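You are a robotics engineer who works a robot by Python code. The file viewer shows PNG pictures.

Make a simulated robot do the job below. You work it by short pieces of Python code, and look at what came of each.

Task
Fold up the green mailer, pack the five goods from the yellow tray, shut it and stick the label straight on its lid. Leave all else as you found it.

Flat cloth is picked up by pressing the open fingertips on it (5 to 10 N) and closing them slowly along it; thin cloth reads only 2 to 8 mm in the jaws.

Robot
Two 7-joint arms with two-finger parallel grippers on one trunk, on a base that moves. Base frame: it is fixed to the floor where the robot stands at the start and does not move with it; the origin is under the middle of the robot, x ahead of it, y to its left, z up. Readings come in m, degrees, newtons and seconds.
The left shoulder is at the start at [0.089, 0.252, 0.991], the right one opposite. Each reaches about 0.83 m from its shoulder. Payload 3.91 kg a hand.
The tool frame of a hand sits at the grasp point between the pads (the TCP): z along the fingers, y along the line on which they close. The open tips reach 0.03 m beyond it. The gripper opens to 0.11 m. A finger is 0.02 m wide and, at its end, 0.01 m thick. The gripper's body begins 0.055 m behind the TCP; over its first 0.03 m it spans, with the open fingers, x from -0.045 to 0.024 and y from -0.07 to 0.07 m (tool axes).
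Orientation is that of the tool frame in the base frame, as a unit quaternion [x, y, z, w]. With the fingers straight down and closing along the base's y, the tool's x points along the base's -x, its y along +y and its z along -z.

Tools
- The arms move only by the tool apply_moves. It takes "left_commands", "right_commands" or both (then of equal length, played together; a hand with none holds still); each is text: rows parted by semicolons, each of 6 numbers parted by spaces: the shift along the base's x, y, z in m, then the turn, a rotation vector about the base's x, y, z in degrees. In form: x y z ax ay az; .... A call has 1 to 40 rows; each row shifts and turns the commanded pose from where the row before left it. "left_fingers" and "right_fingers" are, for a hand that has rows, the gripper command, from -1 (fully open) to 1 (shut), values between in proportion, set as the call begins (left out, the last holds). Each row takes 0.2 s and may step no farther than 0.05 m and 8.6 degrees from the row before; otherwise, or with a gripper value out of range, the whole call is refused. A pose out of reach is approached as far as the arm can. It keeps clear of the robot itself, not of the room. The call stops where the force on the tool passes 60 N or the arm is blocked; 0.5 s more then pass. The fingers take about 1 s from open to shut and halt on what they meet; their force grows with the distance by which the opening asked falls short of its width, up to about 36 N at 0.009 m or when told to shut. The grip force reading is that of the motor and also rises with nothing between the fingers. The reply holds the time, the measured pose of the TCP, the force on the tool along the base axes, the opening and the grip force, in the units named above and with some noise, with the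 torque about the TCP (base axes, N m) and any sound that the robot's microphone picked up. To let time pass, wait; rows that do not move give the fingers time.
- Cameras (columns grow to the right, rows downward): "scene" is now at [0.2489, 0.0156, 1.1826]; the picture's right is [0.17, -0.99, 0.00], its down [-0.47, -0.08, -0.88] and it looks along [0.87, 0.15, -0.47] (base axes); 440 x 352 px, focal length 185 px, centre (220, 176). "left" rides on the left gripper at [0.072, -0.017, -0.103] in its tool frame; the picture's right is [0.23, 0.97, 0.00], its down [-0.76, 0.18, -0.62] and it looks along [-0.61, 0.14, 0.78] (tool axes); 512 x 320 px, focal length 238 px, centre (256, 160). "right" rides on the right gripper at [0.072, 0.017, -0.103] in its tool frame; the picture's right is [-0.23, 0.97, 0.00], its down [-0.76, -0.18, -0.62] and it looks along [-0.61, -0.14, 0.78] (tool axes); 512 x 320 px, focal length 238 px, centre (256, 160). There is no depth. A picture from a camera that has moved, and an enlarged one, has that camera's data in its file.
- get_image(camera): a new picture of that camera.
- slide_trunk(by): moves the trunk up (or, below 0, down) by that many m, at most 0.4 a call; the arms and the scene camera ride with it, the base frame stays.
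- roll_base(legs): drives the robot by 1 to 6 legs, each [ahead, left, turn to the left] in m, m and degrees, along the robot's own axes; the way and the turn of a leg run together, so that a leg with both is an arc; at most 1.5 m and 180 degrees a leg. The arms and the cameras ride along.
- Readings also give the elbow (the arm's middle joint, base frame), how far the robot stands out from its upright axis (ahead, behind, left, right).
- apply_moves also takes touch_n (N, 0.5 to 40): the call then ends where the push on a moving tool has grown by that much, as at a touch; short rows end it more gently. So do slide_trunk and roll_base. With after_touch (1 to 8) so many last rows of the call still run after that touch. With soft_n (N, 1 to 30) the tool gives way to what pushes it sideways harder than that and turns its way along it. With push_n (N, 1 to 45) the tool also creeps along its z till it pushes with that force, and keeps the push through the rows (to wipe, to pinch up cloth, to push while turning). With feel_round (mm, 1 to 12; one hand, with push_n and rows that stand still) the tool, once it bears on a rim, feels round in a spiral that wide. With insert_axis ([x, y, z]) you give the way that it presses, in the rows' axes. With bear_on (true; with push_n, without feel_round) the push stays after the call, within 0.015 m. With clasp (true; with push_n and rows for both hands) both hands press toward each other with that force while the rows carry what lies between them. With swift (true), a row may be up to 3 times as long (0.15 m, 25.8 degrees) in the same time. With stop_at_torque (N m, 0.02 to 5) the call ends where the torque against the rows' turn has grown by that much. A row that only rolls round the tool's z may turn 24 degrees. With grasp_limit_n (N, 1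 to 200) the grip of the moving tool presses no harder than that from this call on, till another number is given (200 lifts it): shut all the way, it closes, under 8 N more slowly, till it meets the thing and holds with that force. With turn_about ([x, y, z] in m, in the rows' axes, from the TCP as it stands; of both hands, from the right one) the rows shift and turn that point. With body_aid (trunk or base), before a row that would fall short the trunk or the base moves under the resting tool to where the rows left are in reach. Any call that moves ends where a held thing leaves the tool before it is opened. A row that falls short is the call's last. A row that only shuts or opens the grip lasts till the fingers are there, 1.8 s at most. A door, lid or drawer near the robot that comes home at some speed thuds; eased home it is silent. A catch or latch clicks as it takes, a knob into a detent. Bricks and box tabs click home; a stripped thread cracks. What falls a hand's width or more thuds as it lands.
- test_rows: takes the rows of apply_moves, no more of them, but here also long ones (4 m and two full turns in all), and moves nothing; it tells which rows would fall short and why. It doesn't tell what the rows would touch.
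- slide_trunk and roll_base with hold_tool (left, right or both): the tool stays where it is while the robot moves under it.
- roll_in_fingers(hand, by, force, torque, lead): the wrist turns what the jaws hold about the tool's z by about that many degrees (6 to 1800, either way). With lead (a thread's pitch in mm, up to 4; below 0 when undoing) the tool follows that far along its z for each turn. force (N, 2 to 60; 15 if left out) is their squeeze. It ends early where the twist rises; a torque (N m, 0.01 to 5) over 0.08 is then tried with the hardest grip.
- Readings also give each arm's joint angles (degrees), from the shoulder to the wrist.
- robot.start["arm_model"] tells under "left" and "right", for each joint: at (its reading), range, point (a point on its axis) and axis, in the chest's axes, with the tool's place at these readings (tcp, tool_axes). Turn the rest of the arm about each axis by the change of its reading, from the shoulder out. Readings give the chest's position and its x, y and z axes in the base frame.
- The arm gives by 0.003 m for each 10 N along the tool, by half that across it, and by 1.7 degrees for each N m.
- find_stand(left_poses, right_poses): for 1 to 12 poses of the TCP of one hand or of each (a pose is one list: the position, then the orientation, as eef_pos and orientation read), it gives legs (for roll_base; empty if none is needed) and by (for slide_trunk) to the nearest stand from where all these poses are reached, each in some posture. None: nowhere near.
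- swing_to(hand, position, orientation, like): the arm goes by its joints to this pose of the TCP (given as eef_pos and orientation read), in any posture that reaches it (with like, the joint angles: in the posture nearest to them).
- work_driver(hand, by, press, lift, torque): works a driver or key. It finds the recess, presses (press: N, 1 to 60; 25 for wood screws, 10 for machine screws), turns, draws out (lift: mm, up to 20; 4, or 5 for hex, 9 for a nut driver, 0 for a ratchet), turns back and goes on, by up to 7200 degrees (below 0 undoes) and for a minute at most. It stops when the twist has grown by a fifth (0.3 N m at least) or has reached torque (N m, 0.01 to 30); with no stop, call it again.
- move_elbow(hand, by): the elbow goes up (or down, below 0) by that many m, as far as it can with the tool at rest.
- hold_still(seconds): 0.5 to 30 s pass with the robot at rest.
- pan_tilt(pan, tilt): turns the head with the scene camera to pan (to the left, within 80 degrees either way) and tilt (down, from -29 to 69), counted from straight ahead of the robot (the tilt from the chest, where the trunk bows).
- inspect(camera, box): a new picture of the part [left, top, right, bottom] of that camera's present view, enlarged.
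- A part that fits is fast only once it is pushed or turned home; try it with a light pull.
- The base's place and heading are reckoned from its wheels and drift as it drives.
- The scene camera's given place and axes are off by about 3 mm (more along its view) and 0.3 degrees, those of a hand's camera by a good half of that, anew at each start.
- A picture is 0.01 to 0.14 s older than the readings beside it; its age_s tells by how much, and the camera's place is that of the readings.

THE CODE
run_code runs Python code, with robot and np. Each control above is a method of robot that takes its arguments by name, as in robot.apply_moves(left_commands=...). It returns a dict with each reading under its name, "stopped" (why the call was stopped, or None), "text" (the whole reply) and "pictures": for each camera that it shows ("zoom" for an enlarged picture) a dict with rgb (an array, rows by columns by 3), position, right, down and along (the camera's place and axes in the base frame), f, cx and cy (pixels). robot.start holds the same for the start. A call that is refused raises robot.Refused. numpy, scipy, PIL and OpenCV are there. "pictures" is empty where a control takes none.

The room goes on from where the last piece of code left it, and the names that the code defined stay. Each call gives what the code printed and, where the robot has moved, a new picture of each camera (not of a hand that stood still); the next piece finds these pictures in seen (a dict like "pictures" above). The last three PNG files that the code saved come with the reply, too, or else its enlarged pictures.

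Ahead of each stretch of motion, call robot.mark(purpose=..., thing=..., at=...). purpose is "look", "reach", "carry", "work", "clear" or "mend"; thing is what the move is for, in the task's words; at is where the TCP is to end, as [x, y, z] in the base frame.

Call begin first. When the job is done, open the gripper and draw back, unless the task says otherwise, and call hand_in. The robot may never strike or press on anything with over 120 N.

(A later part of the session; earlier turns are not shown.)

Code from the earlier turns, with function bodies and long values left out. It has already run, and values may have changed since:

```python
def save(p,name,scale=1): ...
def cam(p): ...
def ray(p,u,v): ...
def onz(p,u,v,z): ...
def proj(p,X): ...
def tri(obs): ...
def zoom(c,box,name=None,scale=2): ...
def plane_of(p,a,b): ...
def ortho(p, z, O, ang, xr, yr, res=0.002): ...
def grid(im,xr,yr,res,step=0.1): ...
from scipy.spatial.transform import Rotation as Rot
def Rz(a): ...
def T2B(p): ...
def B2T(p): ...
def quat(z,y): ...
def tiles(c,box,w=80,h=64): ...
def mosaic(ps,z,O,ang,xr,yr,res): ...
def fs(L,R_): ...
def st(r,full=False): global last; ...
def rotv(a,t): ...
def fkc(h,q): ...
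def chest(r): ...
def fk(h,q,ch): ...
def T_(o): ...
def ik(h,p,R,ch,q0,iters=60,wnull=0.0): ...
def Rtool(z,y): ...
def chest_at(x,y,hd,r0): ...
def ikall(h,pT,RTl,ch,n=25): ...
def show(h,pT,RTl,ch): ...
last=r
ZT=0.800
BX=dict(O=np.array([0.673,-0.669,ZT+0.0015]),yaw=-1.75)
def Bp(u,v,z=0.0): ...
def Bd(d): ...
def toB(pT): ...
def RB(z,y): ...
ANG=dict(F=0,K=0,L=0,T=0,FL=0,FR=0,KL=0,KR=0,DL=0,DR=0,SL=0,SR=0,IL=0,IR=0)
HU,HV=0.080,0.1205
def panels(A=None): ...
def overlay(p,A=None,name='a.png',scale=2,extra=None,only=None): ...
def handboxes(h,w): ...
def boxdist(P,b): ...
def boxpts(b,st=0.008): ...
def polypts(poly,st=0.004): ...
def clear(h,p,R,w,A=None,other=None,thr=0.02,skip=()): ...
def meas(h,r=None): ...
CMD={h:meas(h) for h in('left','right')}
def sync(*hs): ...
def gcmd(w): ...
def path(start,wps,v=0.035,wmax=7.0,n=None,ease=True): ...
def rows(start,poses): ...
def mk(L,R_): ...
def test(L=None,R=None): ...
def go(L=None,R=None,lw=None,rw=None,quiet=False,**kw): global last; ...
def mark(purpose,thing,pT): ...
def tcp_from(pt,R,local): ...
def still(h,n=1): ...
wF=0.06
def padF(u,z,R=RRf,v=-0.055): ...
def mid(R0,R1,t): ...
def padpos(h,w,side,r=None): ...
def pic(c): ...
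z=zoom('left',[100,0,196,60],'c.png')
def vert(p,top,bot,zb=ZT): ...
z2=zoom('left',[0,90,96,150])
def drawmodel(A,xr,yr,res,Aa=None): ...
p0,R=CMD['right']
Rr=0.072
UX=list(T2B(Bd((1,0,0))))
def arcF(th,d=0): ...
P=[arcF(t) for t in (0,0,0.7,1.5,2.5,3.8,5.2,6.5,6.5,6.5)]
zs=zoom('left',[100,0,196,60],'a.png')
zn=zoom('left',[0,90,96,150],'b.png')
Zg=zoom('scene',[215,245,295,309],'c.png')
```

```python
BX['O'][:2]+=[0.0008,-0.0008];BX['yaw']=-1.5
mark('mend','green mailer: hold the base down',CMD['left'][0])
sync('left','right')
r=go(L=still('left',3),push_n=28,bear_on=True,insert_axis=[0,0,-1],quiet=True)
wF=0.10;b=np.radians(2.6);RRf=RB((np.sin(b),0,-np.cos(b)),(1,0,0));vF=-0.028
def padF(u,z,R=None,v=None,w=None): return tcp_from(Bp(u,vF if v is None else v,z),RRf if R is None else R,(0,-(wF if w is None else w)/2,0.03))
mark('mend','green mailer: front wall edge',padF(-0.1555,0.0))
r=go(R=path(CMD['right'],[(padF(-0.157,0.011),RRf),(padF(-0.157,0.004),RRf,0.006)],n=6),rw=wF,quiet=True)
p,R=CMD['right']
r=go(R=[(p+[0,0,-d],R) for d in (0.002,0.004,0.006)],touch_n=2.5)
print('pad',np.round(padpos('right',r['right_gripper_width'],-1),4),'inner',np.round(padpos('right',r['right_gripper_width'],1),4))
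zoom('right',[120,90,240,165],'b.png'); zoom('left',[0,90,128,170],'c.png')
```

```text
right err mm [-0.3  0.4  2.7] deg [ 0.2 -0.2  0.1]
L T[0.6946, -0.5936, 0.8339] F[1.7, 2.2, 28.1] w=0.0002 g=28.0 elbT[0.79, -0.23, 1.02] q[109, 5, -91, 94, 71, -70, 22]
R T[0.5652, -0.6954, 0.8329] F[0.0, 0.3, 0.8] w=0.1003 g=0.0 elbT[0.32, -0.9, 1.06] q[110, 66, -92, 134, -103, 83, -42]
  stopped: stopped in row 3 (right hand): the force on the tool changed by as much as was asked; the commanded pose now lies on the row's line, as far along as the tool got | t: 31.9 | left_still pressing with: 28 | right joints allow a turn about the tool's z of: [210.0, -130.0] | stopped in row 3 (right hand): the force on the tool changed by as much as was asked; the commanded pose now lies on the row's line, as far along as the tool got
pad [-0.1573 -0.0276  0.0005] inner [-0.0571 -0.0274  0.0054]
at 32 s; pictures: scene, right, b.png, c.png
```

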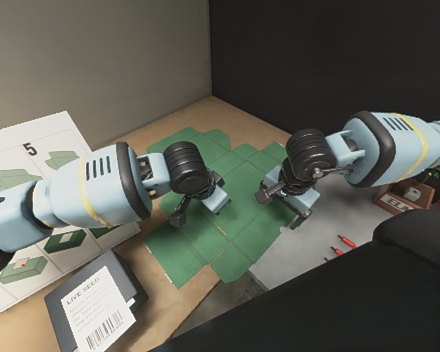

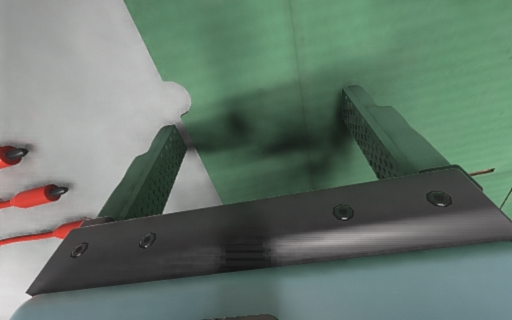

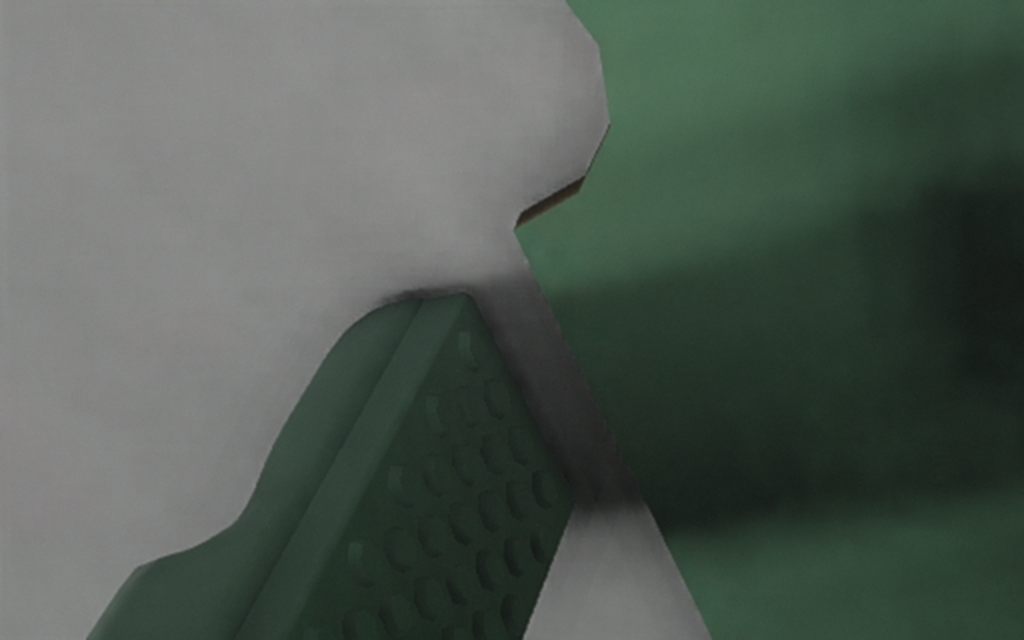

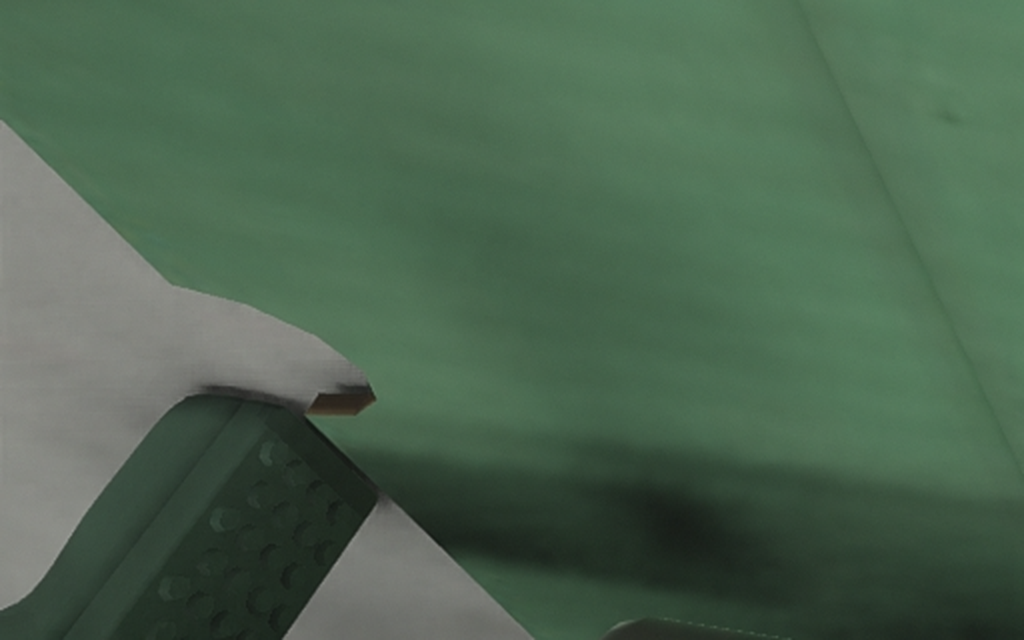

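```python
p,R=CMD['right'];pd=padpos('right',wF,-1);UX=list(T2B(Bd((1,0,0))))
d=-0.1505-pd[0]
mark('work','green mailer: fold the front wall up',p+Bd((0.033,0,0.055)))
r=go(R=[(p+Bd((d*f,0,-0.0002)),R) for f in (0.5,1,1,1,1)],push_n=9,insert_axis=UX)
print('pad',np.round(padpos('right',wF,-1),4))
zoom('left',[0,90,128,170],'c.png')
p0,R=CMD['right'];Rr=0.072
P=[arcF(t,0.0005+t*0.00004) for t in (4,14,26,38,50)]
r=go(R=P,push_n=9,insert_axis=UX)
print('pad',np.round(padpos('right',wF,-1),4))
overlay(pic('left'),dict(F=50),name='a.png')
```

```text
right err mm [ 0.4 -0.7 -0.4] deg [-0.   0.8  0. ]
L T[0.6946, -0.5936, 0.8339] F[2.7, 2.4, 27.4] w=0.0002 g=27.8 elbT[0.79, -0.23, 1.02] q[109, 5, -91, 94, 71, -70, 22]
R T[0.5723, -0.6963, 0.8323] F[-9.5, -0.5, -0.2] w=0.1017 g=4.5 elbT[0.33, -0.9, 1.06] q[110, 64, -92, 132, -102, 83, -43]
  stopped: None | t: 33.0 | left_mean force: [0.14, 3.57, 27.37] | left_still pressing with: 28 | right_mean force: [-5.21, -7.64, 0.63] | right joints allow a turn about the tool's z of: [210.0, -130.0]
pad [-0.1505 -0.0283  0.0006]
  right err mm [-6.6  0.6  0.6] deg [ 0.1 -0.8  0. ]
L T[0.6951, -0.5937, 0.8339] F[1.6, 2.5, 28.0] w=0.0002 g=28.0 elbT[0.79, -0.23, 1.02] q[109, 5, -91, 94, 71, -70, 22]
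R T[0.593, -0.6964, 0.8861] F[0.3, -0.6, 0.6] w=0.1003 g=0.1 elbT[0.35, -0.89, 1.07] q[115, 62, -86, 130, -95, 89, -43]
  stopped: None | t: 34.5 | left_still pressing with: 28 | right joints allow a turn about the tool's z of: [210.0, -120.0]
pad [-0.1293 -0.0278  0.0537]
at 35 s; pictures: scene, right, c.png, a.png
```

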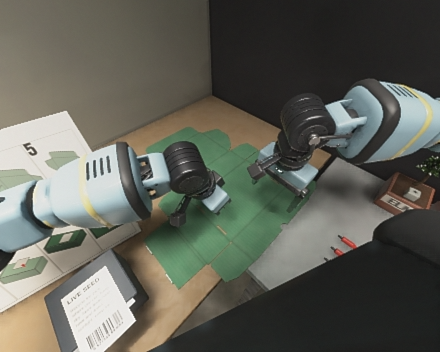

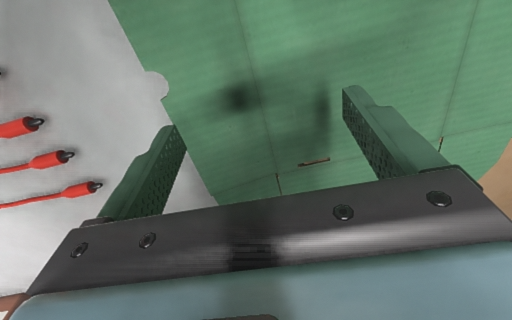

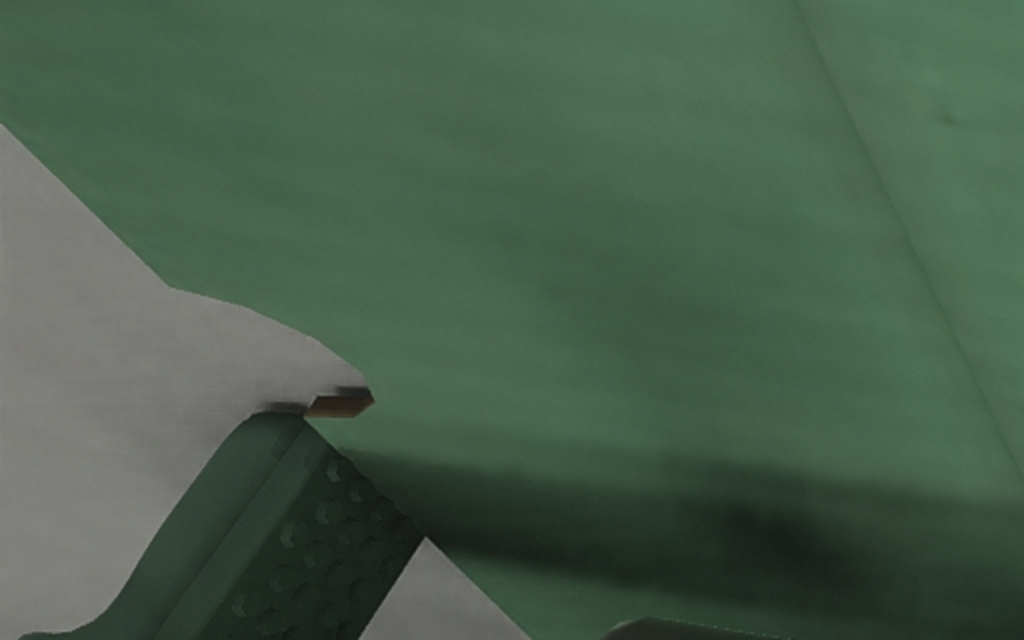

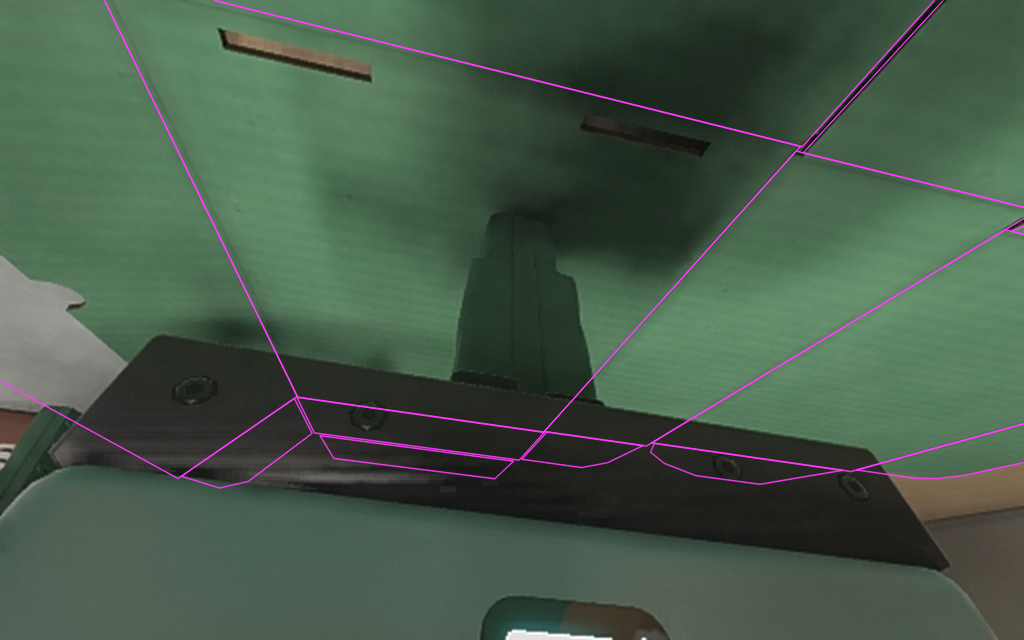

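```python
zn=zoom('left',[0,110,96,170]);
def fitang(p,uv,key,pt_fn,rng_=np.arange(-20,190,0.25)):
    best=min(((np.linalg.norm(proj(p,T2B(pt_fn(a)))-uv),a) for a in rng_));return best
save(zn,'b.png',2)
overlay(zn,dict(F=6),name='a.png')
overlay(zoom('scene',[205,225,285,289]),dict(F=6),name='c.png')
```

```text
at 35 s; pictures: b.png, a.png, c.png
```

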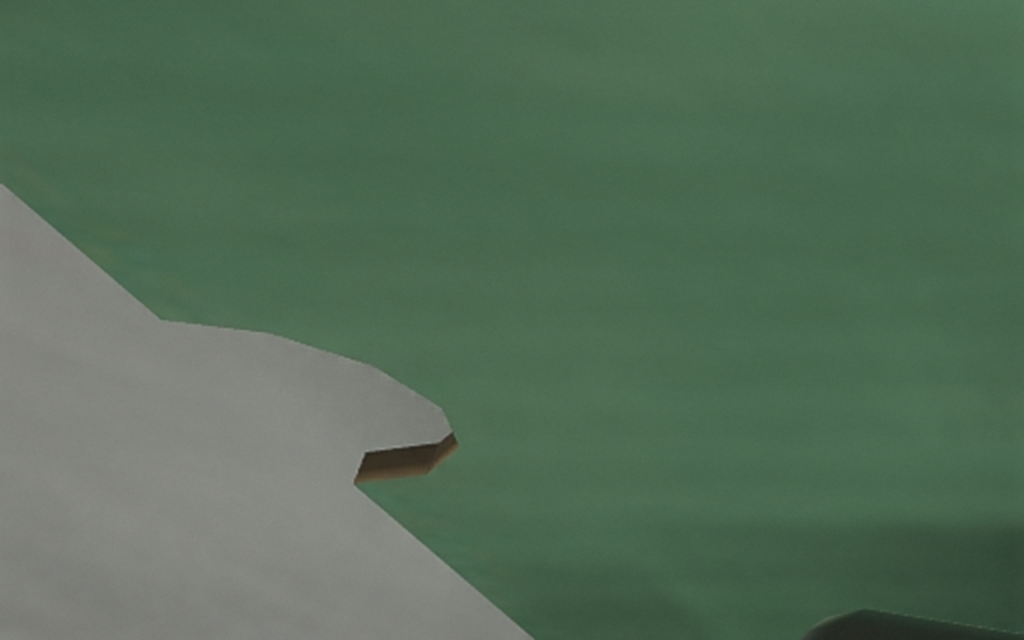

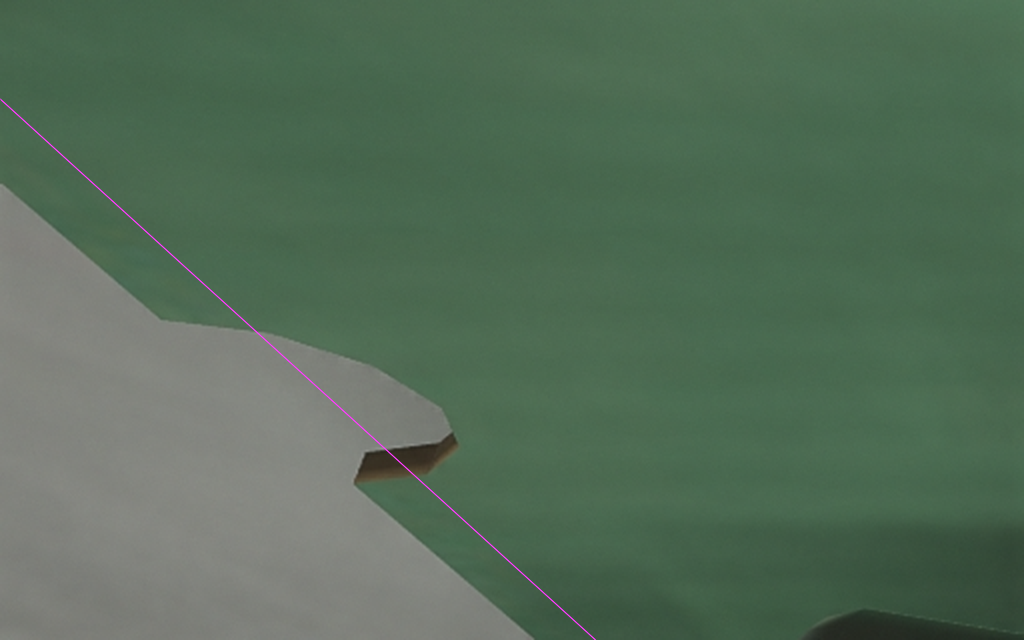

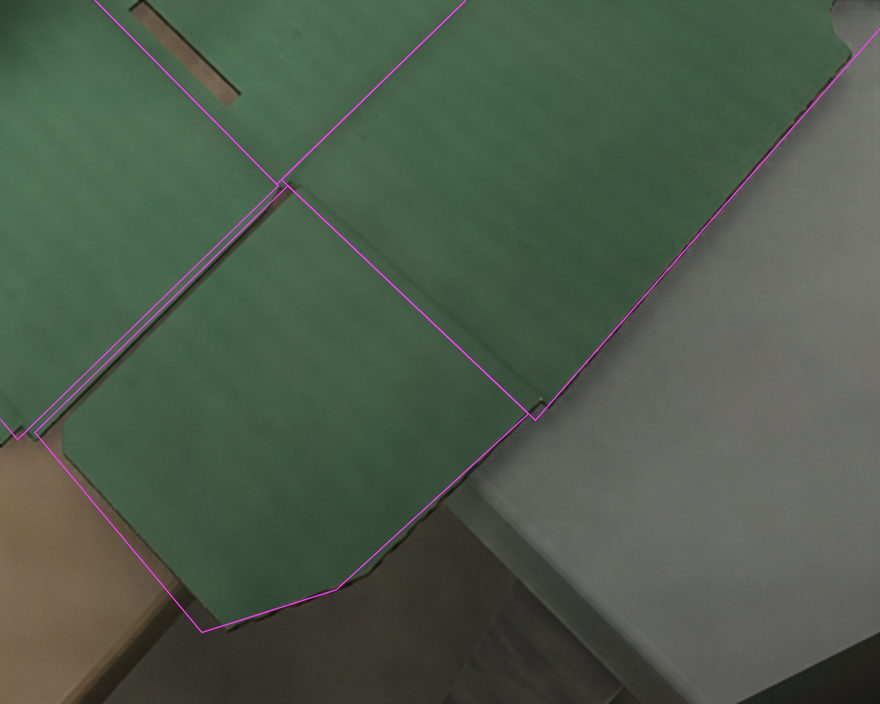

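```python
for zz in (0.8028,0.808,0.810,0.812,0.814,0.816): print(zz,np.round(B2T(onz(zn,354/2,484/2,zz)),4),np.round(B2T(onz(zn,161/2,320/2,zz)),4))
print(r['text'])
```

```text
0.8028 [ 0.5043 -0.7081  0.8028] [ 0.5045 -0.6831  0.8028]
0.808 [ 0.5133 -0.6968  0.808 ] [ 0.5135 -0.673   0.808 ]
0.81 [ 0.5168 -0.6924  0.81  ] [ 0.517  -0.6692  0.81  ]
0.812 [ 0.5203 -0.688   0.812 ] [ 0.5205 -0.6653  0.812 ]
0.814 [ 0.5237 -0.6837  0.814 ] [ 0.524  -0.6614  0.814 ]
0.816 [ 0.5272 -0.6793  0.816 ] [ 0.5274 -0.6576  0.816 ]
t: 34.5
left_eef_pos: [0.8925, 0.1978, 0.8339]
left_orientation: [0.327, 0.928, -0.057, 0.171]
left_contact_force: [-1.0, 2.8, 28.0]
left_still pressing with: 28
left_ft_torque: [0.1, 0.0, 0.07]
left_gripper_width: 0.0002
left_finger_force: 28.0
left_joint angles: [109.2, 4.8, -90.9, 94.1, 70.8, -69.8, 22.0]
left_elbow: [0.6566, 0.4912, 1.025]
right_eef_pos: [0.9131, 0.0545, 0.8861]
right_orientation: [0.329, 0.944, 0.024, 0.005]
right_contact_force: [0.7, -0.1, 0.6]
right_ft_torque: [0.03, -0.01, -0.04]
right_gripper_width: 0.1003
right_finger_force: 0.1
right_joint angles: [114.8, 62.2, -86.3, 130.4, -94.7, 88.6, -43.3]
right_elbow: [0.9237, -0.261, 1.0739]
right joints allow a turn about the tool's z of: [210.0, -120.0]
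trunk travel left (down, up): [-0.353, 0.161]
robot x, y, heading: [0.4395, 0.07, 29.9]
stands out: [0.509, 0.306, 0.319, 0.596]
chest position: [0.4841, 0.0998, 1.1]
chest axes: [[0.7459, 0.4318, -0.5071], [-0.5013, 0.8653, -0.0005], [0.4386, 0.2546, 0.8619]]
head pan, tilt: [-22.0, 49.9]
at 35 s; pictures: none, as the robot has not moved
```

```python
BX['O'][:2]+=[0.0005,-0.0008]
sync('right')
wF=0.05;b=np.radians(24);RRf=RB((np.sin(b),0,-np.cos(b)),(1,0,0));vF=-0.07
def polF(r_,ph,R=None): 
    t=np.radians(ph);return (padF(-HU-r_*np.cos(t),0.0015+r_*np.sin(t),R=R),RRf if R is None else R)
P1=path(CMD['right'],[(padF(-0.160,0.028),mid(CMD['right'][1],RRf,0.8)),(padF(-0.156,0.008),RRf,0.012),(padF(-0.149,0.006),RRf,0.006)],v=0.025)
test(R=P1+[polF(0.066,6),polF(0.064,20),polF(0.062,45),polF(0.06,75),polF(0.06,108)])
print(clear('right',*polF(0.06,118),wF,A=dict(F=120),other=(*meas('left'),0)))
print(clear('right',*P1[-1],wF,A=dict(F=10.5)))
```

```text
TEST 0 13 right hand would fall short: row 4, 6 (row 4: joint 4 at its end (1 is at the shoulder); short by 0.008 m and 3.0 degrees; another posture of the arm reaches the last pose; with body_aid the robot looks for a place from which the rows are in reach)
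F/f- 2, hand/cam 47
F/f- 1, table/f- 1.9
at 35 s; pictures: scene
```

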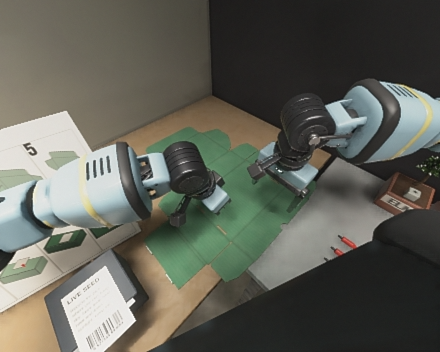

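```python
b=np.radians(20);RRf=RB((np.sin(b),0,-np.cos(b)),(1,0,0));vF=-0.09
P1=path(CMD['right'],[(padF(-0.158,0.028),mid(CMD['right'][1],RRf,0.8)),(padF(-0.155,0.008),RRf,0.012),(padF(-0.149,0.005),RRf,0.006)],v=0.025)
P2=[polF(0.0665,4),polF(0.066,9),polF(0.065,17),polF(0.064,27),polF(0.063,38),polF(0.062,50)]
o=robot.test_rows(**mk(None,P1+P2));print(o['text'])
if 'every row' in o['text']:
    mark('reach','green mailer: under the front wall edge',P1[-1][0])
    r=go(R=P1,rw=wF,quiet=True)
    mark('work','green mailer: fold the front wall up',P2[-1][0])
    r=go(R=P2+[P2[-1]]*2)
    overlay(pic('right'),dict(F=52),name='a.png')
```

```text
every row is in reach
  right err mm [-1.4 -0.   0.7] deg [-0.3  0.4  0.1]
L T[0.6952, -0.594, 0.8339] F[3.0, 1.2, 27.3] w=0.0002 g=27.7 elbT[0.79, -0.23, 1.02] q[109, 5, -91, 94, 71, -70, 22]
R T[0.5647, -0.7586, 0.8864] F[-5.6, -1.0, 0.5] w=0.0510 g=2.6 elbT[0.23, -0.89, 1.08] q[109, 83, -83, 138, -106, 72, -55]
  stopped: None | t: 38.3 | left_mean force: [-0.11, 3.07, 27.99] | left_still pressing with: 28 | right_mean force: [-2.64, -5.35, 0.26] | right joints allow a turn about the tool's z of: [220.0, -110.0]
at 38 s; pictures: scene, right, a.png
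```

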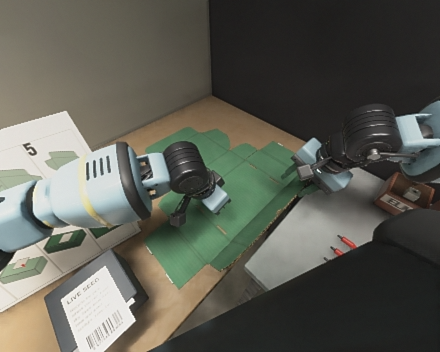

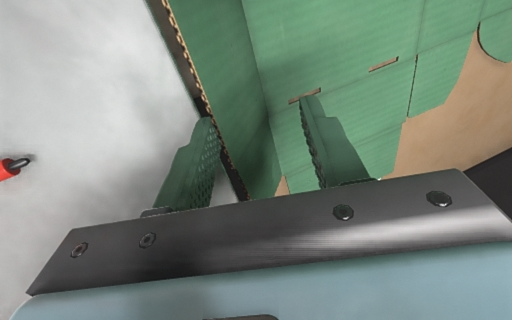

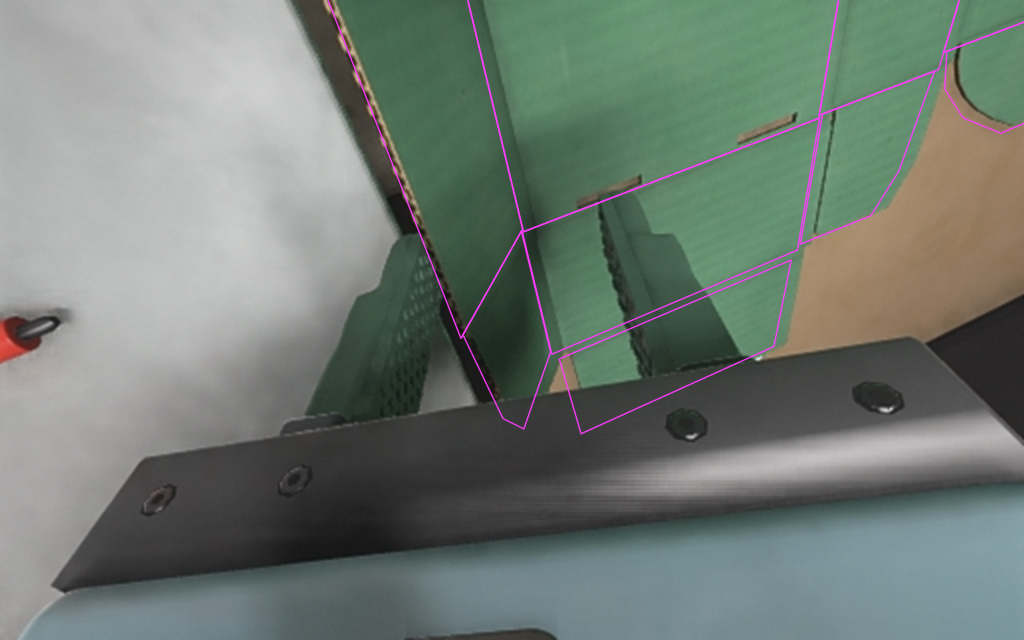

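```python
HUc=0.003
def polF(r_,ph,R=None): 
    t=np.radians(ph);return (padF(-HU+HUc-r_*np.cos(t),0.0015+r_*np.sin(t),R=R),RRf if R is None else R)
P2=[polF(0.0625,ph) for ph in (56,66,78,90,102,112,118)]
mark('work','green mailer: fold the front wall past upright',P2[-1][0])
r=go(R=P2+[P2[-1]]*3)
overlay(pic('right'),dict(F=118),name='a.png');overlay(zoom('scene',[130,115,340,295]),dict(F=118),name='b.png')
```

```text
right err mm [-0.4 -0.5  1. ] deg [-0.1  0.1  0.1]
L T[0.6953, -0.594, 0.8339] F[2.0, 0.7, 27.0] w=0.0002 g=28.0 elbT[0.79, -0.23, 1.02] q[109, 5, -91, 94, 71, -70, 22]
R T[0.6379, -0.7609, 0.8944] F[-3.1, -0.1, 0.4] w=0.0507 g=1.6 elbT[0.3, -0.9, 1.07] q[113, 70, -85, 126, -104, 74, -54]
  stopped: None | t: 40.4 | left_mean force: [0.64, 2.75, 27.48] | left_still pressing with: 28 | right_mean force: [-2.84, -1.95, 0.83] | right joints allow a turn about the tool's z of: [220.0, -120.0]
at 40 s; pictures: scene, right, a.png, b.png
```

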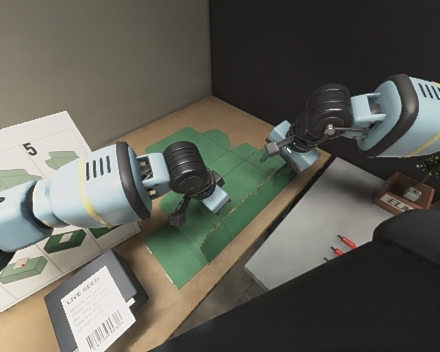

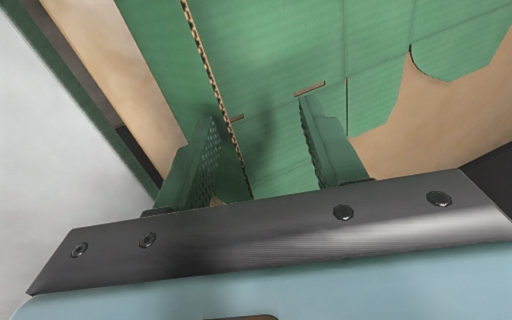

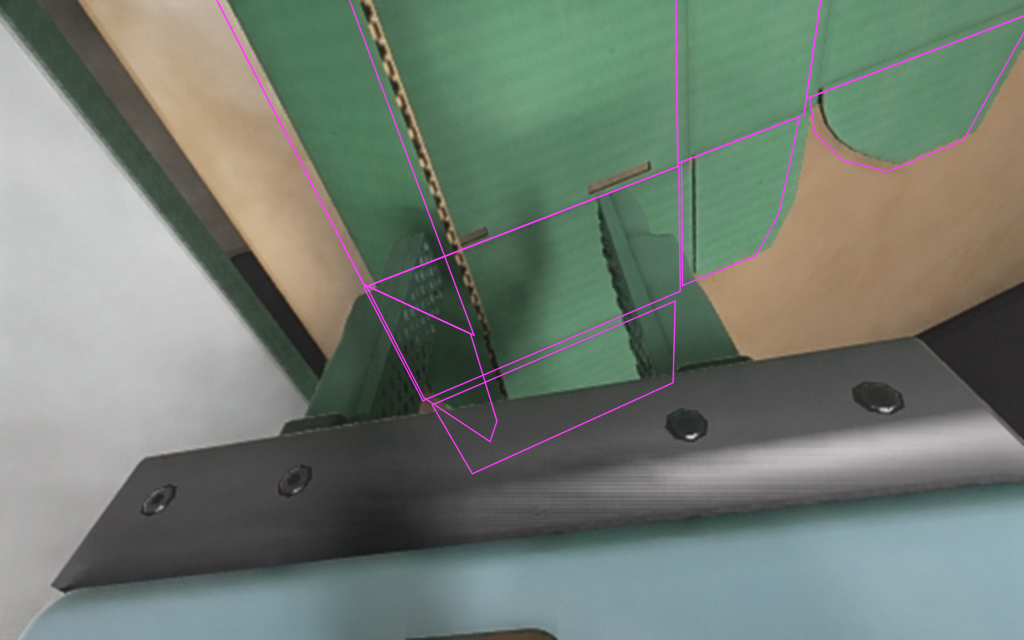

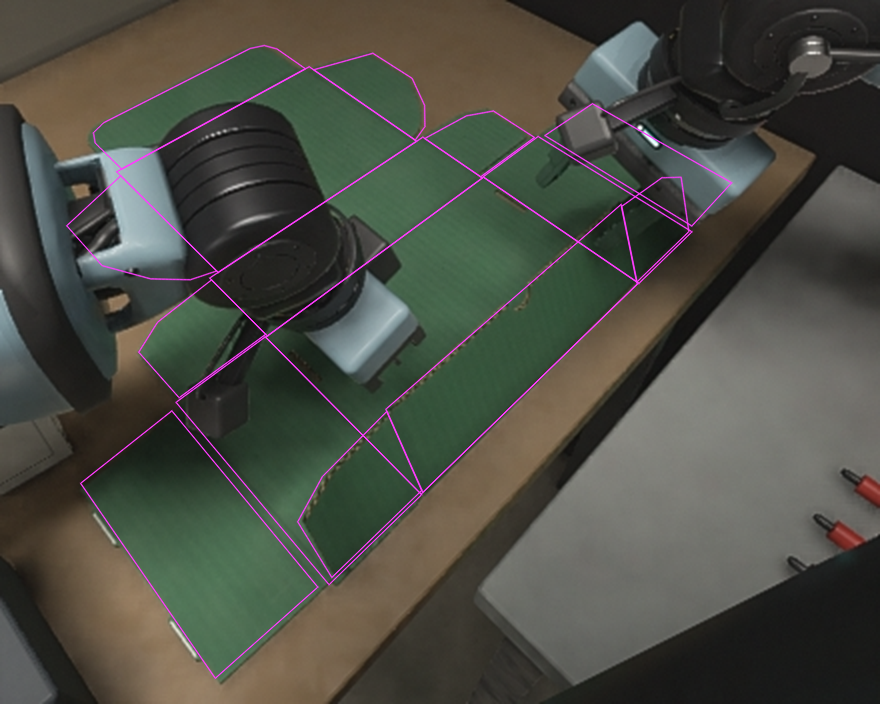

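```python
P2=[polF(0.0625,ph) for ph in (110,98,86,76,70)]
mark('clear','green mailer: front wall',P2[-1][0])
r=go(R=P2+[P2[-1]]*2)
overlay(pic('right'),dict(F=85),name='a.png');overlay(zoom('scene',[130,115,340,295]),dict(F=85),name='b.png')
```

```text
right err mm [ 0.6 -0.5  0.3] deg [-0.1 -0.   0.1]
L T[0.6953, -0.594, 0.8339] F[1.9, 1.9, 27.4] w=0.0002 g=28.2 elbT[0.79, -0.23, 1.02] q[109, 5, -91, 94, 71, -70, 22]
R T[0.5882, -0.7597, 0.8973] F[-0.4, -1.1, -0.5] w=0.0504 g=0.1 elbT[0.25, -0.9, 1.08] q[112, 79, -84, 135, -104, 73, -54]
  stopped: None | t: 41.9 | left_mean force: [0.43, 2.73, 27.43] | left_still pressing with: 28 | right_mean force: [-0.64, -0.72, -0.14] | right joints allow a turn about the tool's z of: [220.0, -110.0]
at 42 s; pictures: scene, right, a.png, b.png
```

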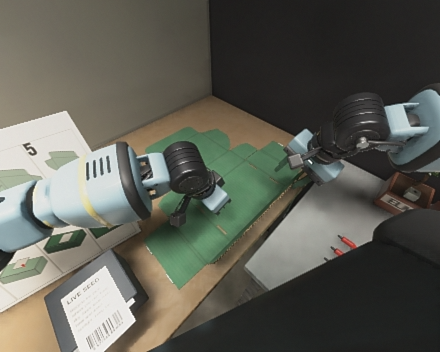

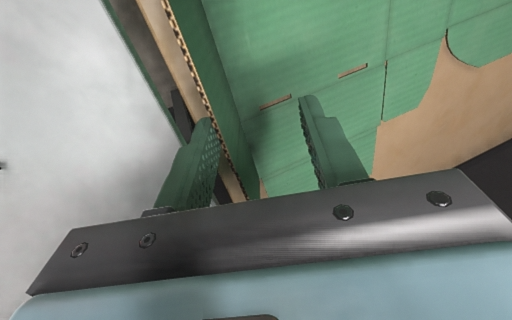

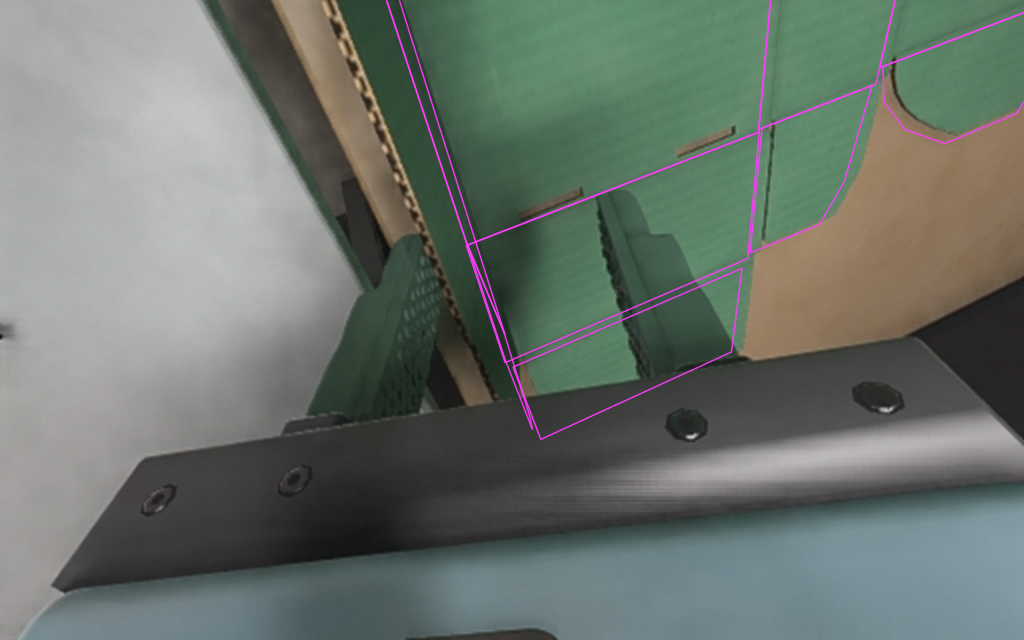

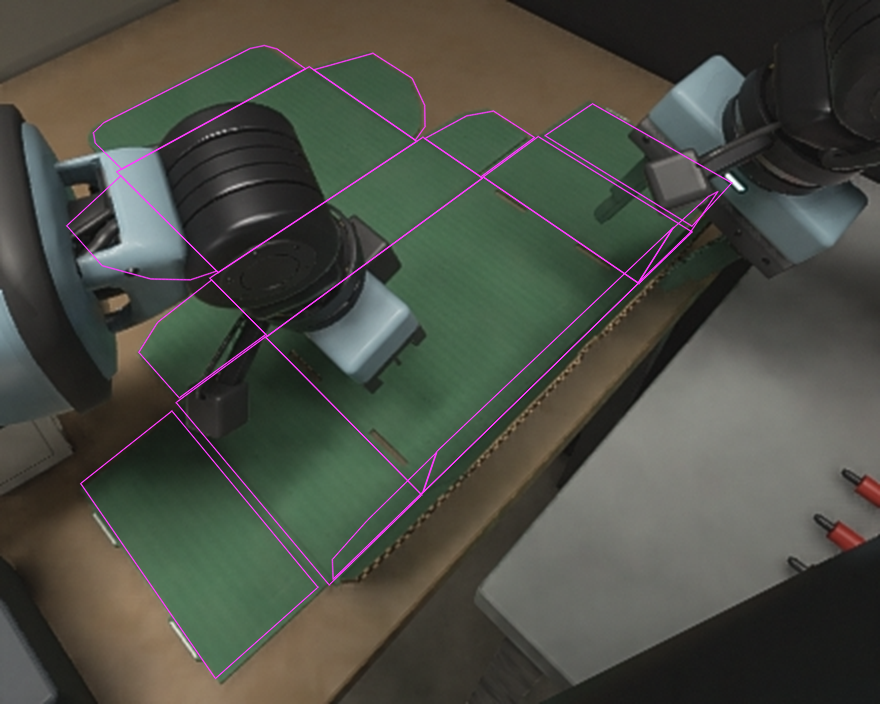

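```python
for F in(130,145,160): print(clear('left',*meas('left'),0,A=dict(F=F)),'|',clear('right',*polF(0.06,F-2),wF,A=dict(F=F),other=(*meas('left'),0)))
P2=[polF(0.0615,ph) for ph in (78,95,113,130,144,153,158)]
mark('work','green mailer: crease the front wall',P2[-1][0])
r=go(R=P2+[P2[-1]]*3)
overlay(pic('right'),dict(F=160),name='a.png')
P3=[polF(0.0615,ph) for ph in (152,138,120,102,88,80)]
mark('clear','green mailer: front wall',P3[-1][0])
r=go(R=P3+[P3[-1]]*2)
overlay(pic('right'),dict(F=90),name='b.png');overlay(zoom('scene',[130,115,340,295]),dict(F=90),name='c.png')
```

```text
base/f- 1, F/rail 19, table/f- 2.2 | F/f- 0, FR/f- 19
base/f- 1, table/f- 2.2 | F/f- 0, FR/f- 19
base/f- 1, F/F- 14, table/f- 2.2 | base/f- 19, F/f- 1, FR/f- 19
  right err mm [-3.1  1.2  5.8] deg [-0.   0.5  0.2]
L T[0.6952, -0.5939, 0.8339] F[3.2, 0.8, 27.9] w=0.0002 g=28.3 elbT[0.79, -0.23, 1.02] q[109, 5, -91, 94, 71, -70, 22]
R T[0.6629, -0.76, 0.8671] F[-6.7, 0.6, 12.4] w=0.0507 g=1.3 elbT[0.33, -0.9, 1.06] q[111, 66, -87, 120, -107, 71, -55]
  stopped: None | t: 44.4 | left_mean force: [1.95, 2.8, 28.37] | left_still pressing with: 28 | right_mean force: [-6.61, -7.36, 18.73] | right joints allow a turn about the tool's z of: [230.0, -120.0]
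  right err mm [0.  0.1 0.8] deg [-0.2 -0.2  0.2]
L T[0.6954, -0.5924, 0.8348] F[1.9, 1.5, 29.7] w=0.0002 g=28.4 elbT[0.79, -0.23, 1.02] q[109, 5, -91, 94, 71, -70, 22]
R T[0.5983, -0.7593, 0.8996] F[0.0, -0.5, 0.7] w=0.0501 g=0.0 elbT[0.26, -0.9, 1.08] q[112, 77, -83, 133, -104, 74, -54]
  stopped: None | t: 46.6 | left_mean force: [-0.66, 2.92, 29.0] | left_still pressing with: 28 | right_mean force: [0.04, 0.24, 0.26] | right joints allow a turn about the tool's z of: [220.0, -110.0]
at 47 s; pictures: scene, right, a.png, b.png, c.png
```

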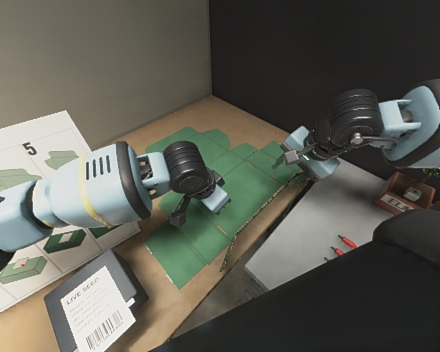

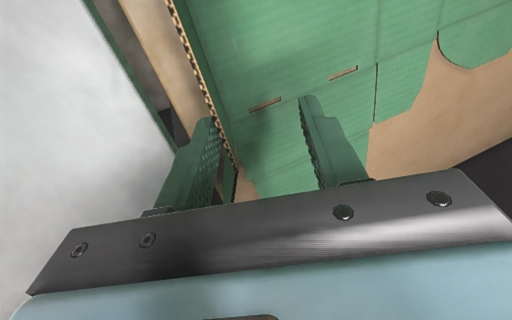

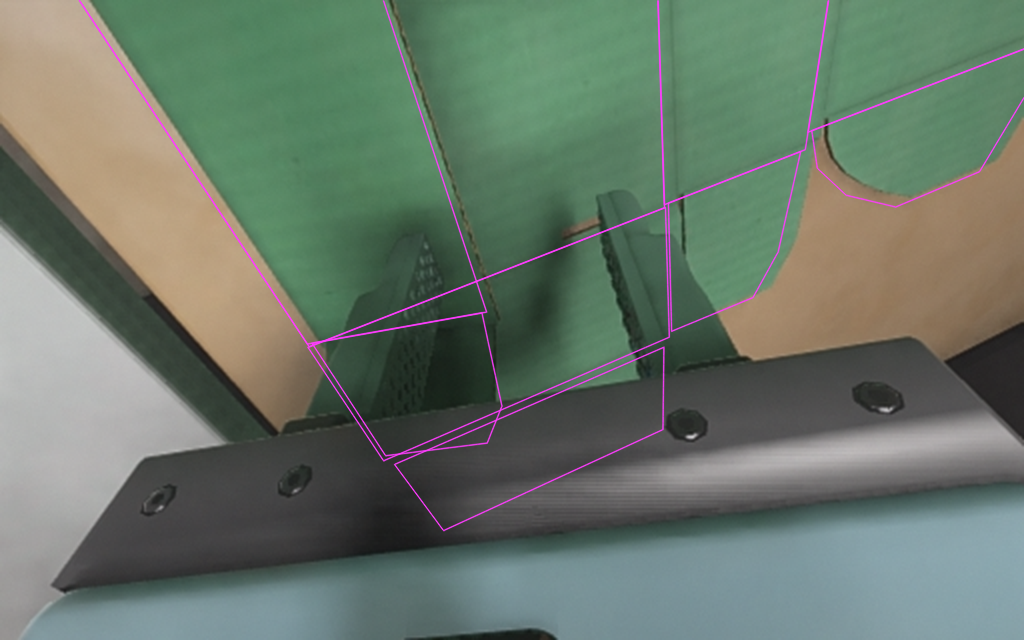

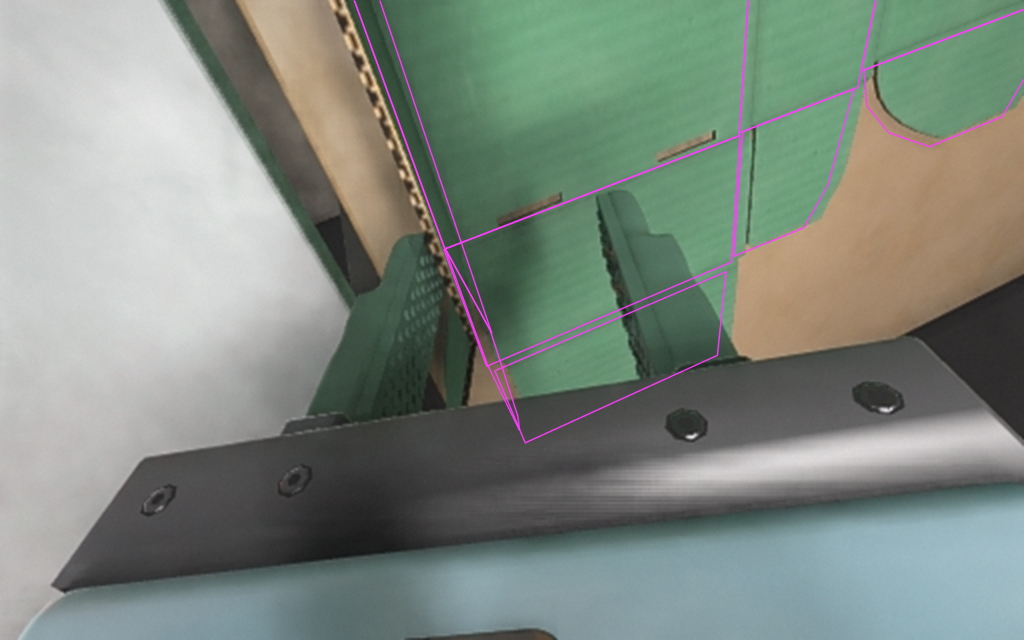

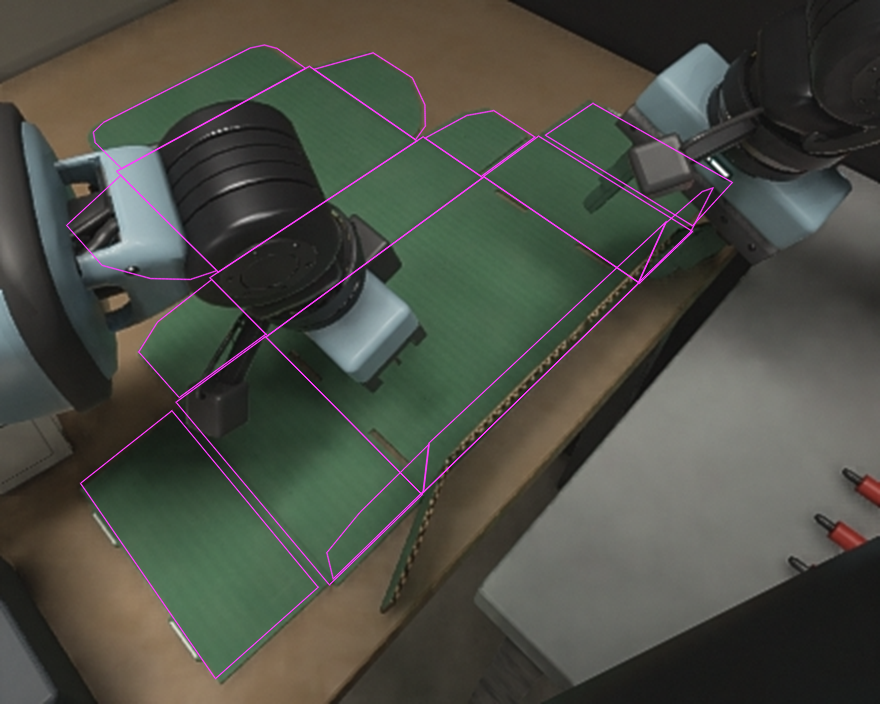

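```python
def tips(h,r=None):
    r=r or last;p,R=meas(h,r);w=r[h+'_gripper_width']
    return [p+R@np.array([x,s*w/2,0.03]) for s in(-1,1) for x in(-0.01,0.01)]
ANG.update(F=82,FL=-30,FR=-30)
zr=zoom('right',[180,75,340,175]);overlay(zr,name='a.png',extra=tips('right'),only=['none'])
zl=zoom('left',[200,80,320,155]);overlay(zl,name='b.png',extra=tips('left'),only=['none'])
overlay(zoom('scene',[200,150,340,290]),name='c.png')
for h,p in(('right',zr),('left',zl)): print(h,[np.round(proj(p,T2B(t))*2,1).tolist() for t in tips(h)])
```

```text
right [[275.5, 417.0], [210.5, 247.8], [757.1, 321.3], [730.8, 135.1]]
left [[449.9, 454.2], [511.3, 219.1], [452.5, 454.7], [514.0, 219.7]]
at 47 s; pictures: a.png, b.png, c.png
```

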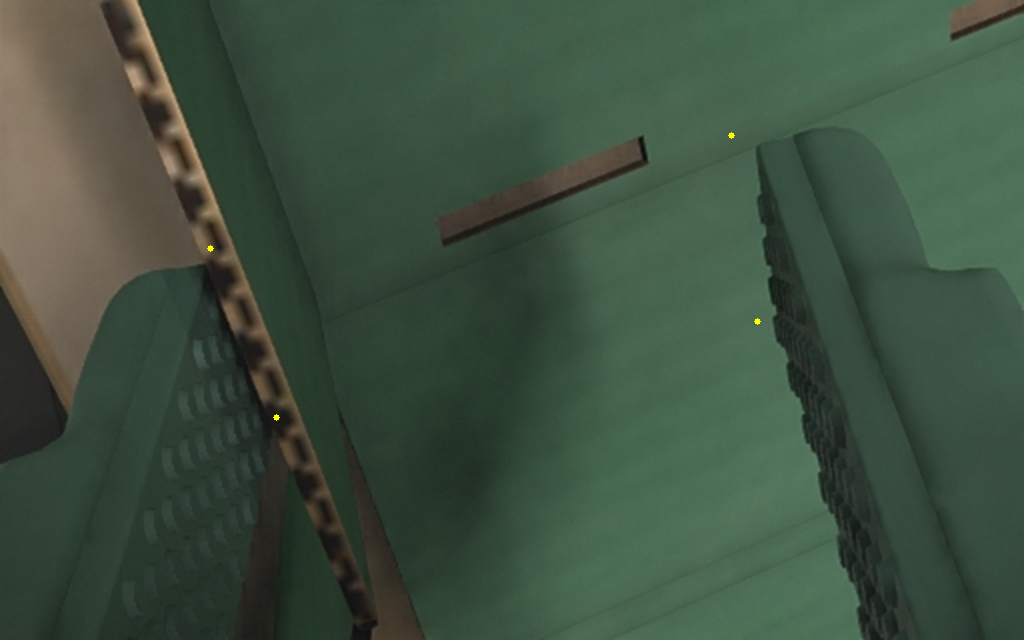

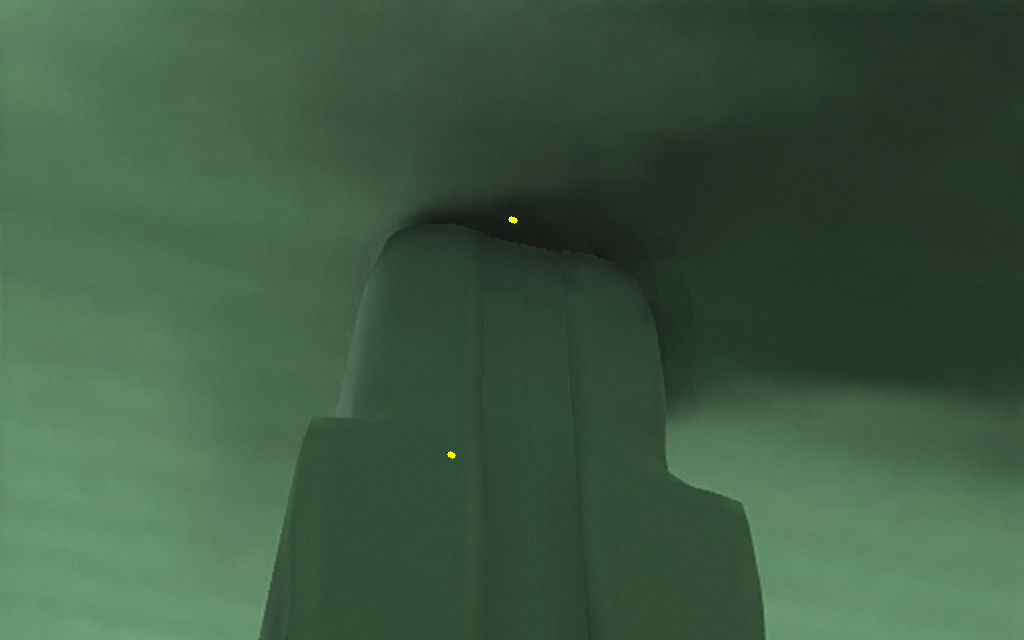

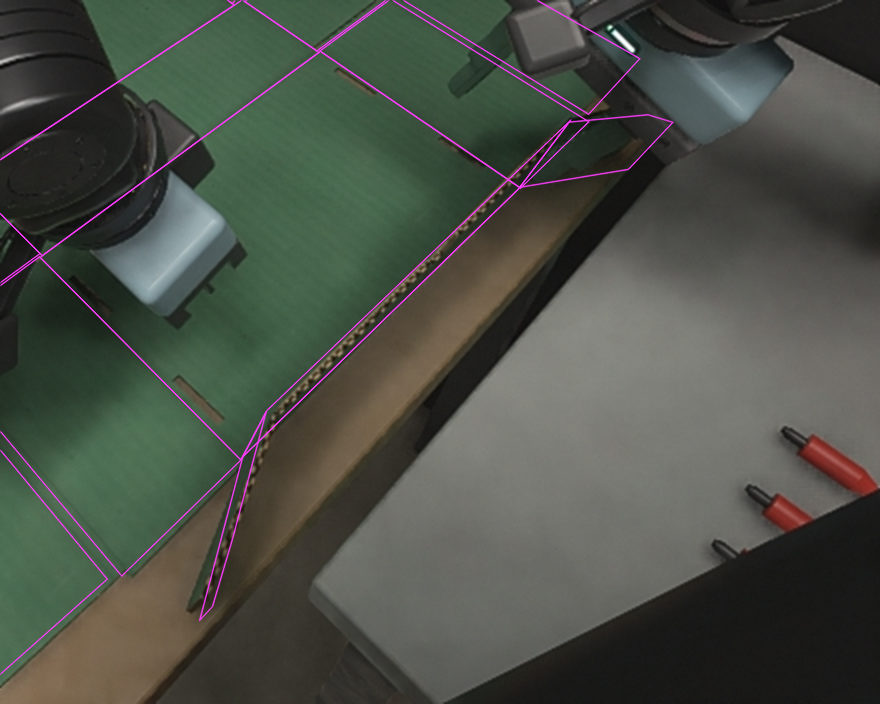

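```python
ANG.update(F=78,FL=-27,FR=-27)
BX['O'][:2]=[0.6748,-0.6712];BX['yaw']=-1.0
sync('left')
pl,Rl=CMD['left'];tipL=pl+Rl@np.array([0.01,0,0.03]);print('left tip',toB(tipL))
def rotabout(pose,pt,axis,deg):
    Q=Rot.from_rotvec(np.radians(deg)*np.array(axis)/np.linalg.norm(axis)).as_matrix();return (pt+Q@(pose[0]-pt),Q@pose[1])
pivL=pl+Rl@np.array([0.008,-0.007,0.03])
PLt=[rotabout(CMD['left'],pivL,Bd((0,-1,0)),a) for a in (3,8,13,16)]
print('L',clear('left',*PLt[-1],0,A=dict(K=92,KR=90)))
wE=0.10;b=np.radians(2.6);RE=RB((0,np.sin(b),-np.cos(b)),(0,-1,0));uE=0.111
def padE(v,z,R=None,w=None): return tcp_from(Bp(uE,v,z),RE if R is None else R,(0,(wE if w is None else w)/2,0.03))
p,R=CMD['right']
PR=path(CMD['right'],[(p+[0.004,0,0.03],R,0.02),(Bp(0.03,-0.135,0.125),mid(R,RE,0.6)),(padE(-0.202,0.03),RE),(padE(-0.202,0.010),RE,0.012)],wmax=8)
test(R=PR)
for i,ps in enumerate(PR): print(i,clear('right',*ps,0.05 if i<3 else 0.1,other=(*PLt[-1],0),thr=0.012),end=' ; ')
```

```text
left tip [0.01942163 0.07790052 0.00320382]
L base/f- 1, table/f- 2.4
TEST 0 17 every row is in reach
0 F/f- 6 ; 1  ; 2  ; 3 F/f- 12 ; 4 F/f- 10 ; 5  ; 6  ; 7  ; 8  ; 9  ; 10  ; 11  ; 12  ; 13  ; 14  ; 15  ; 16 KR/f+ 11, table/f+ 9.5 ;
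at 47 s; pictures: scene
```

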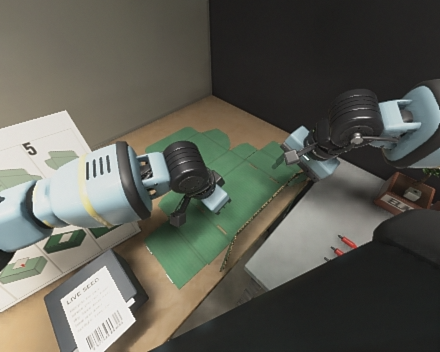

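```python
mark('reach','green mailer: back right ear',PR[-1][0])
r=go(R=PR,rw=wE,quiet=True)
mark('work','green mailer: hold the base down',PLt[-1][0])
r=go(L=PLt+[PLt[-1]],push_n=28,bear_on=True,insert_axis=[0,0,-1])
overlay(pic('right'),name='a.png');overlay(zoom('right',[90,70,250,170]),name='b.png')
```

```text
left err mm [-0.7 -1.  -1.7] deg [ 0.1 -0.3  0.4]
L T[0.6859, -0.5932, 0.8338] F[2.5, 2.4, 26.0] w=0.0002 g=27.9 elbT[0.78, -0.25, 1.04] q[112, 1, -97, 100, 56, -76, 33]
R T[0.7844, -0.8272, 0.842] F[0.7, -0.1, -0.2] w=0.1006 g=0.1 elbT[0.48, -0.84, 1.04] q[112, 38, -84, 67, -94, 88, 7]
  stopped: None | t: 51.6 | left_still pressing with: 28 | left joints allow a turn about the tool's z of: [190.0, -180.0]
at 52 s; pictures: scene, right, left, a.png, b.png
```

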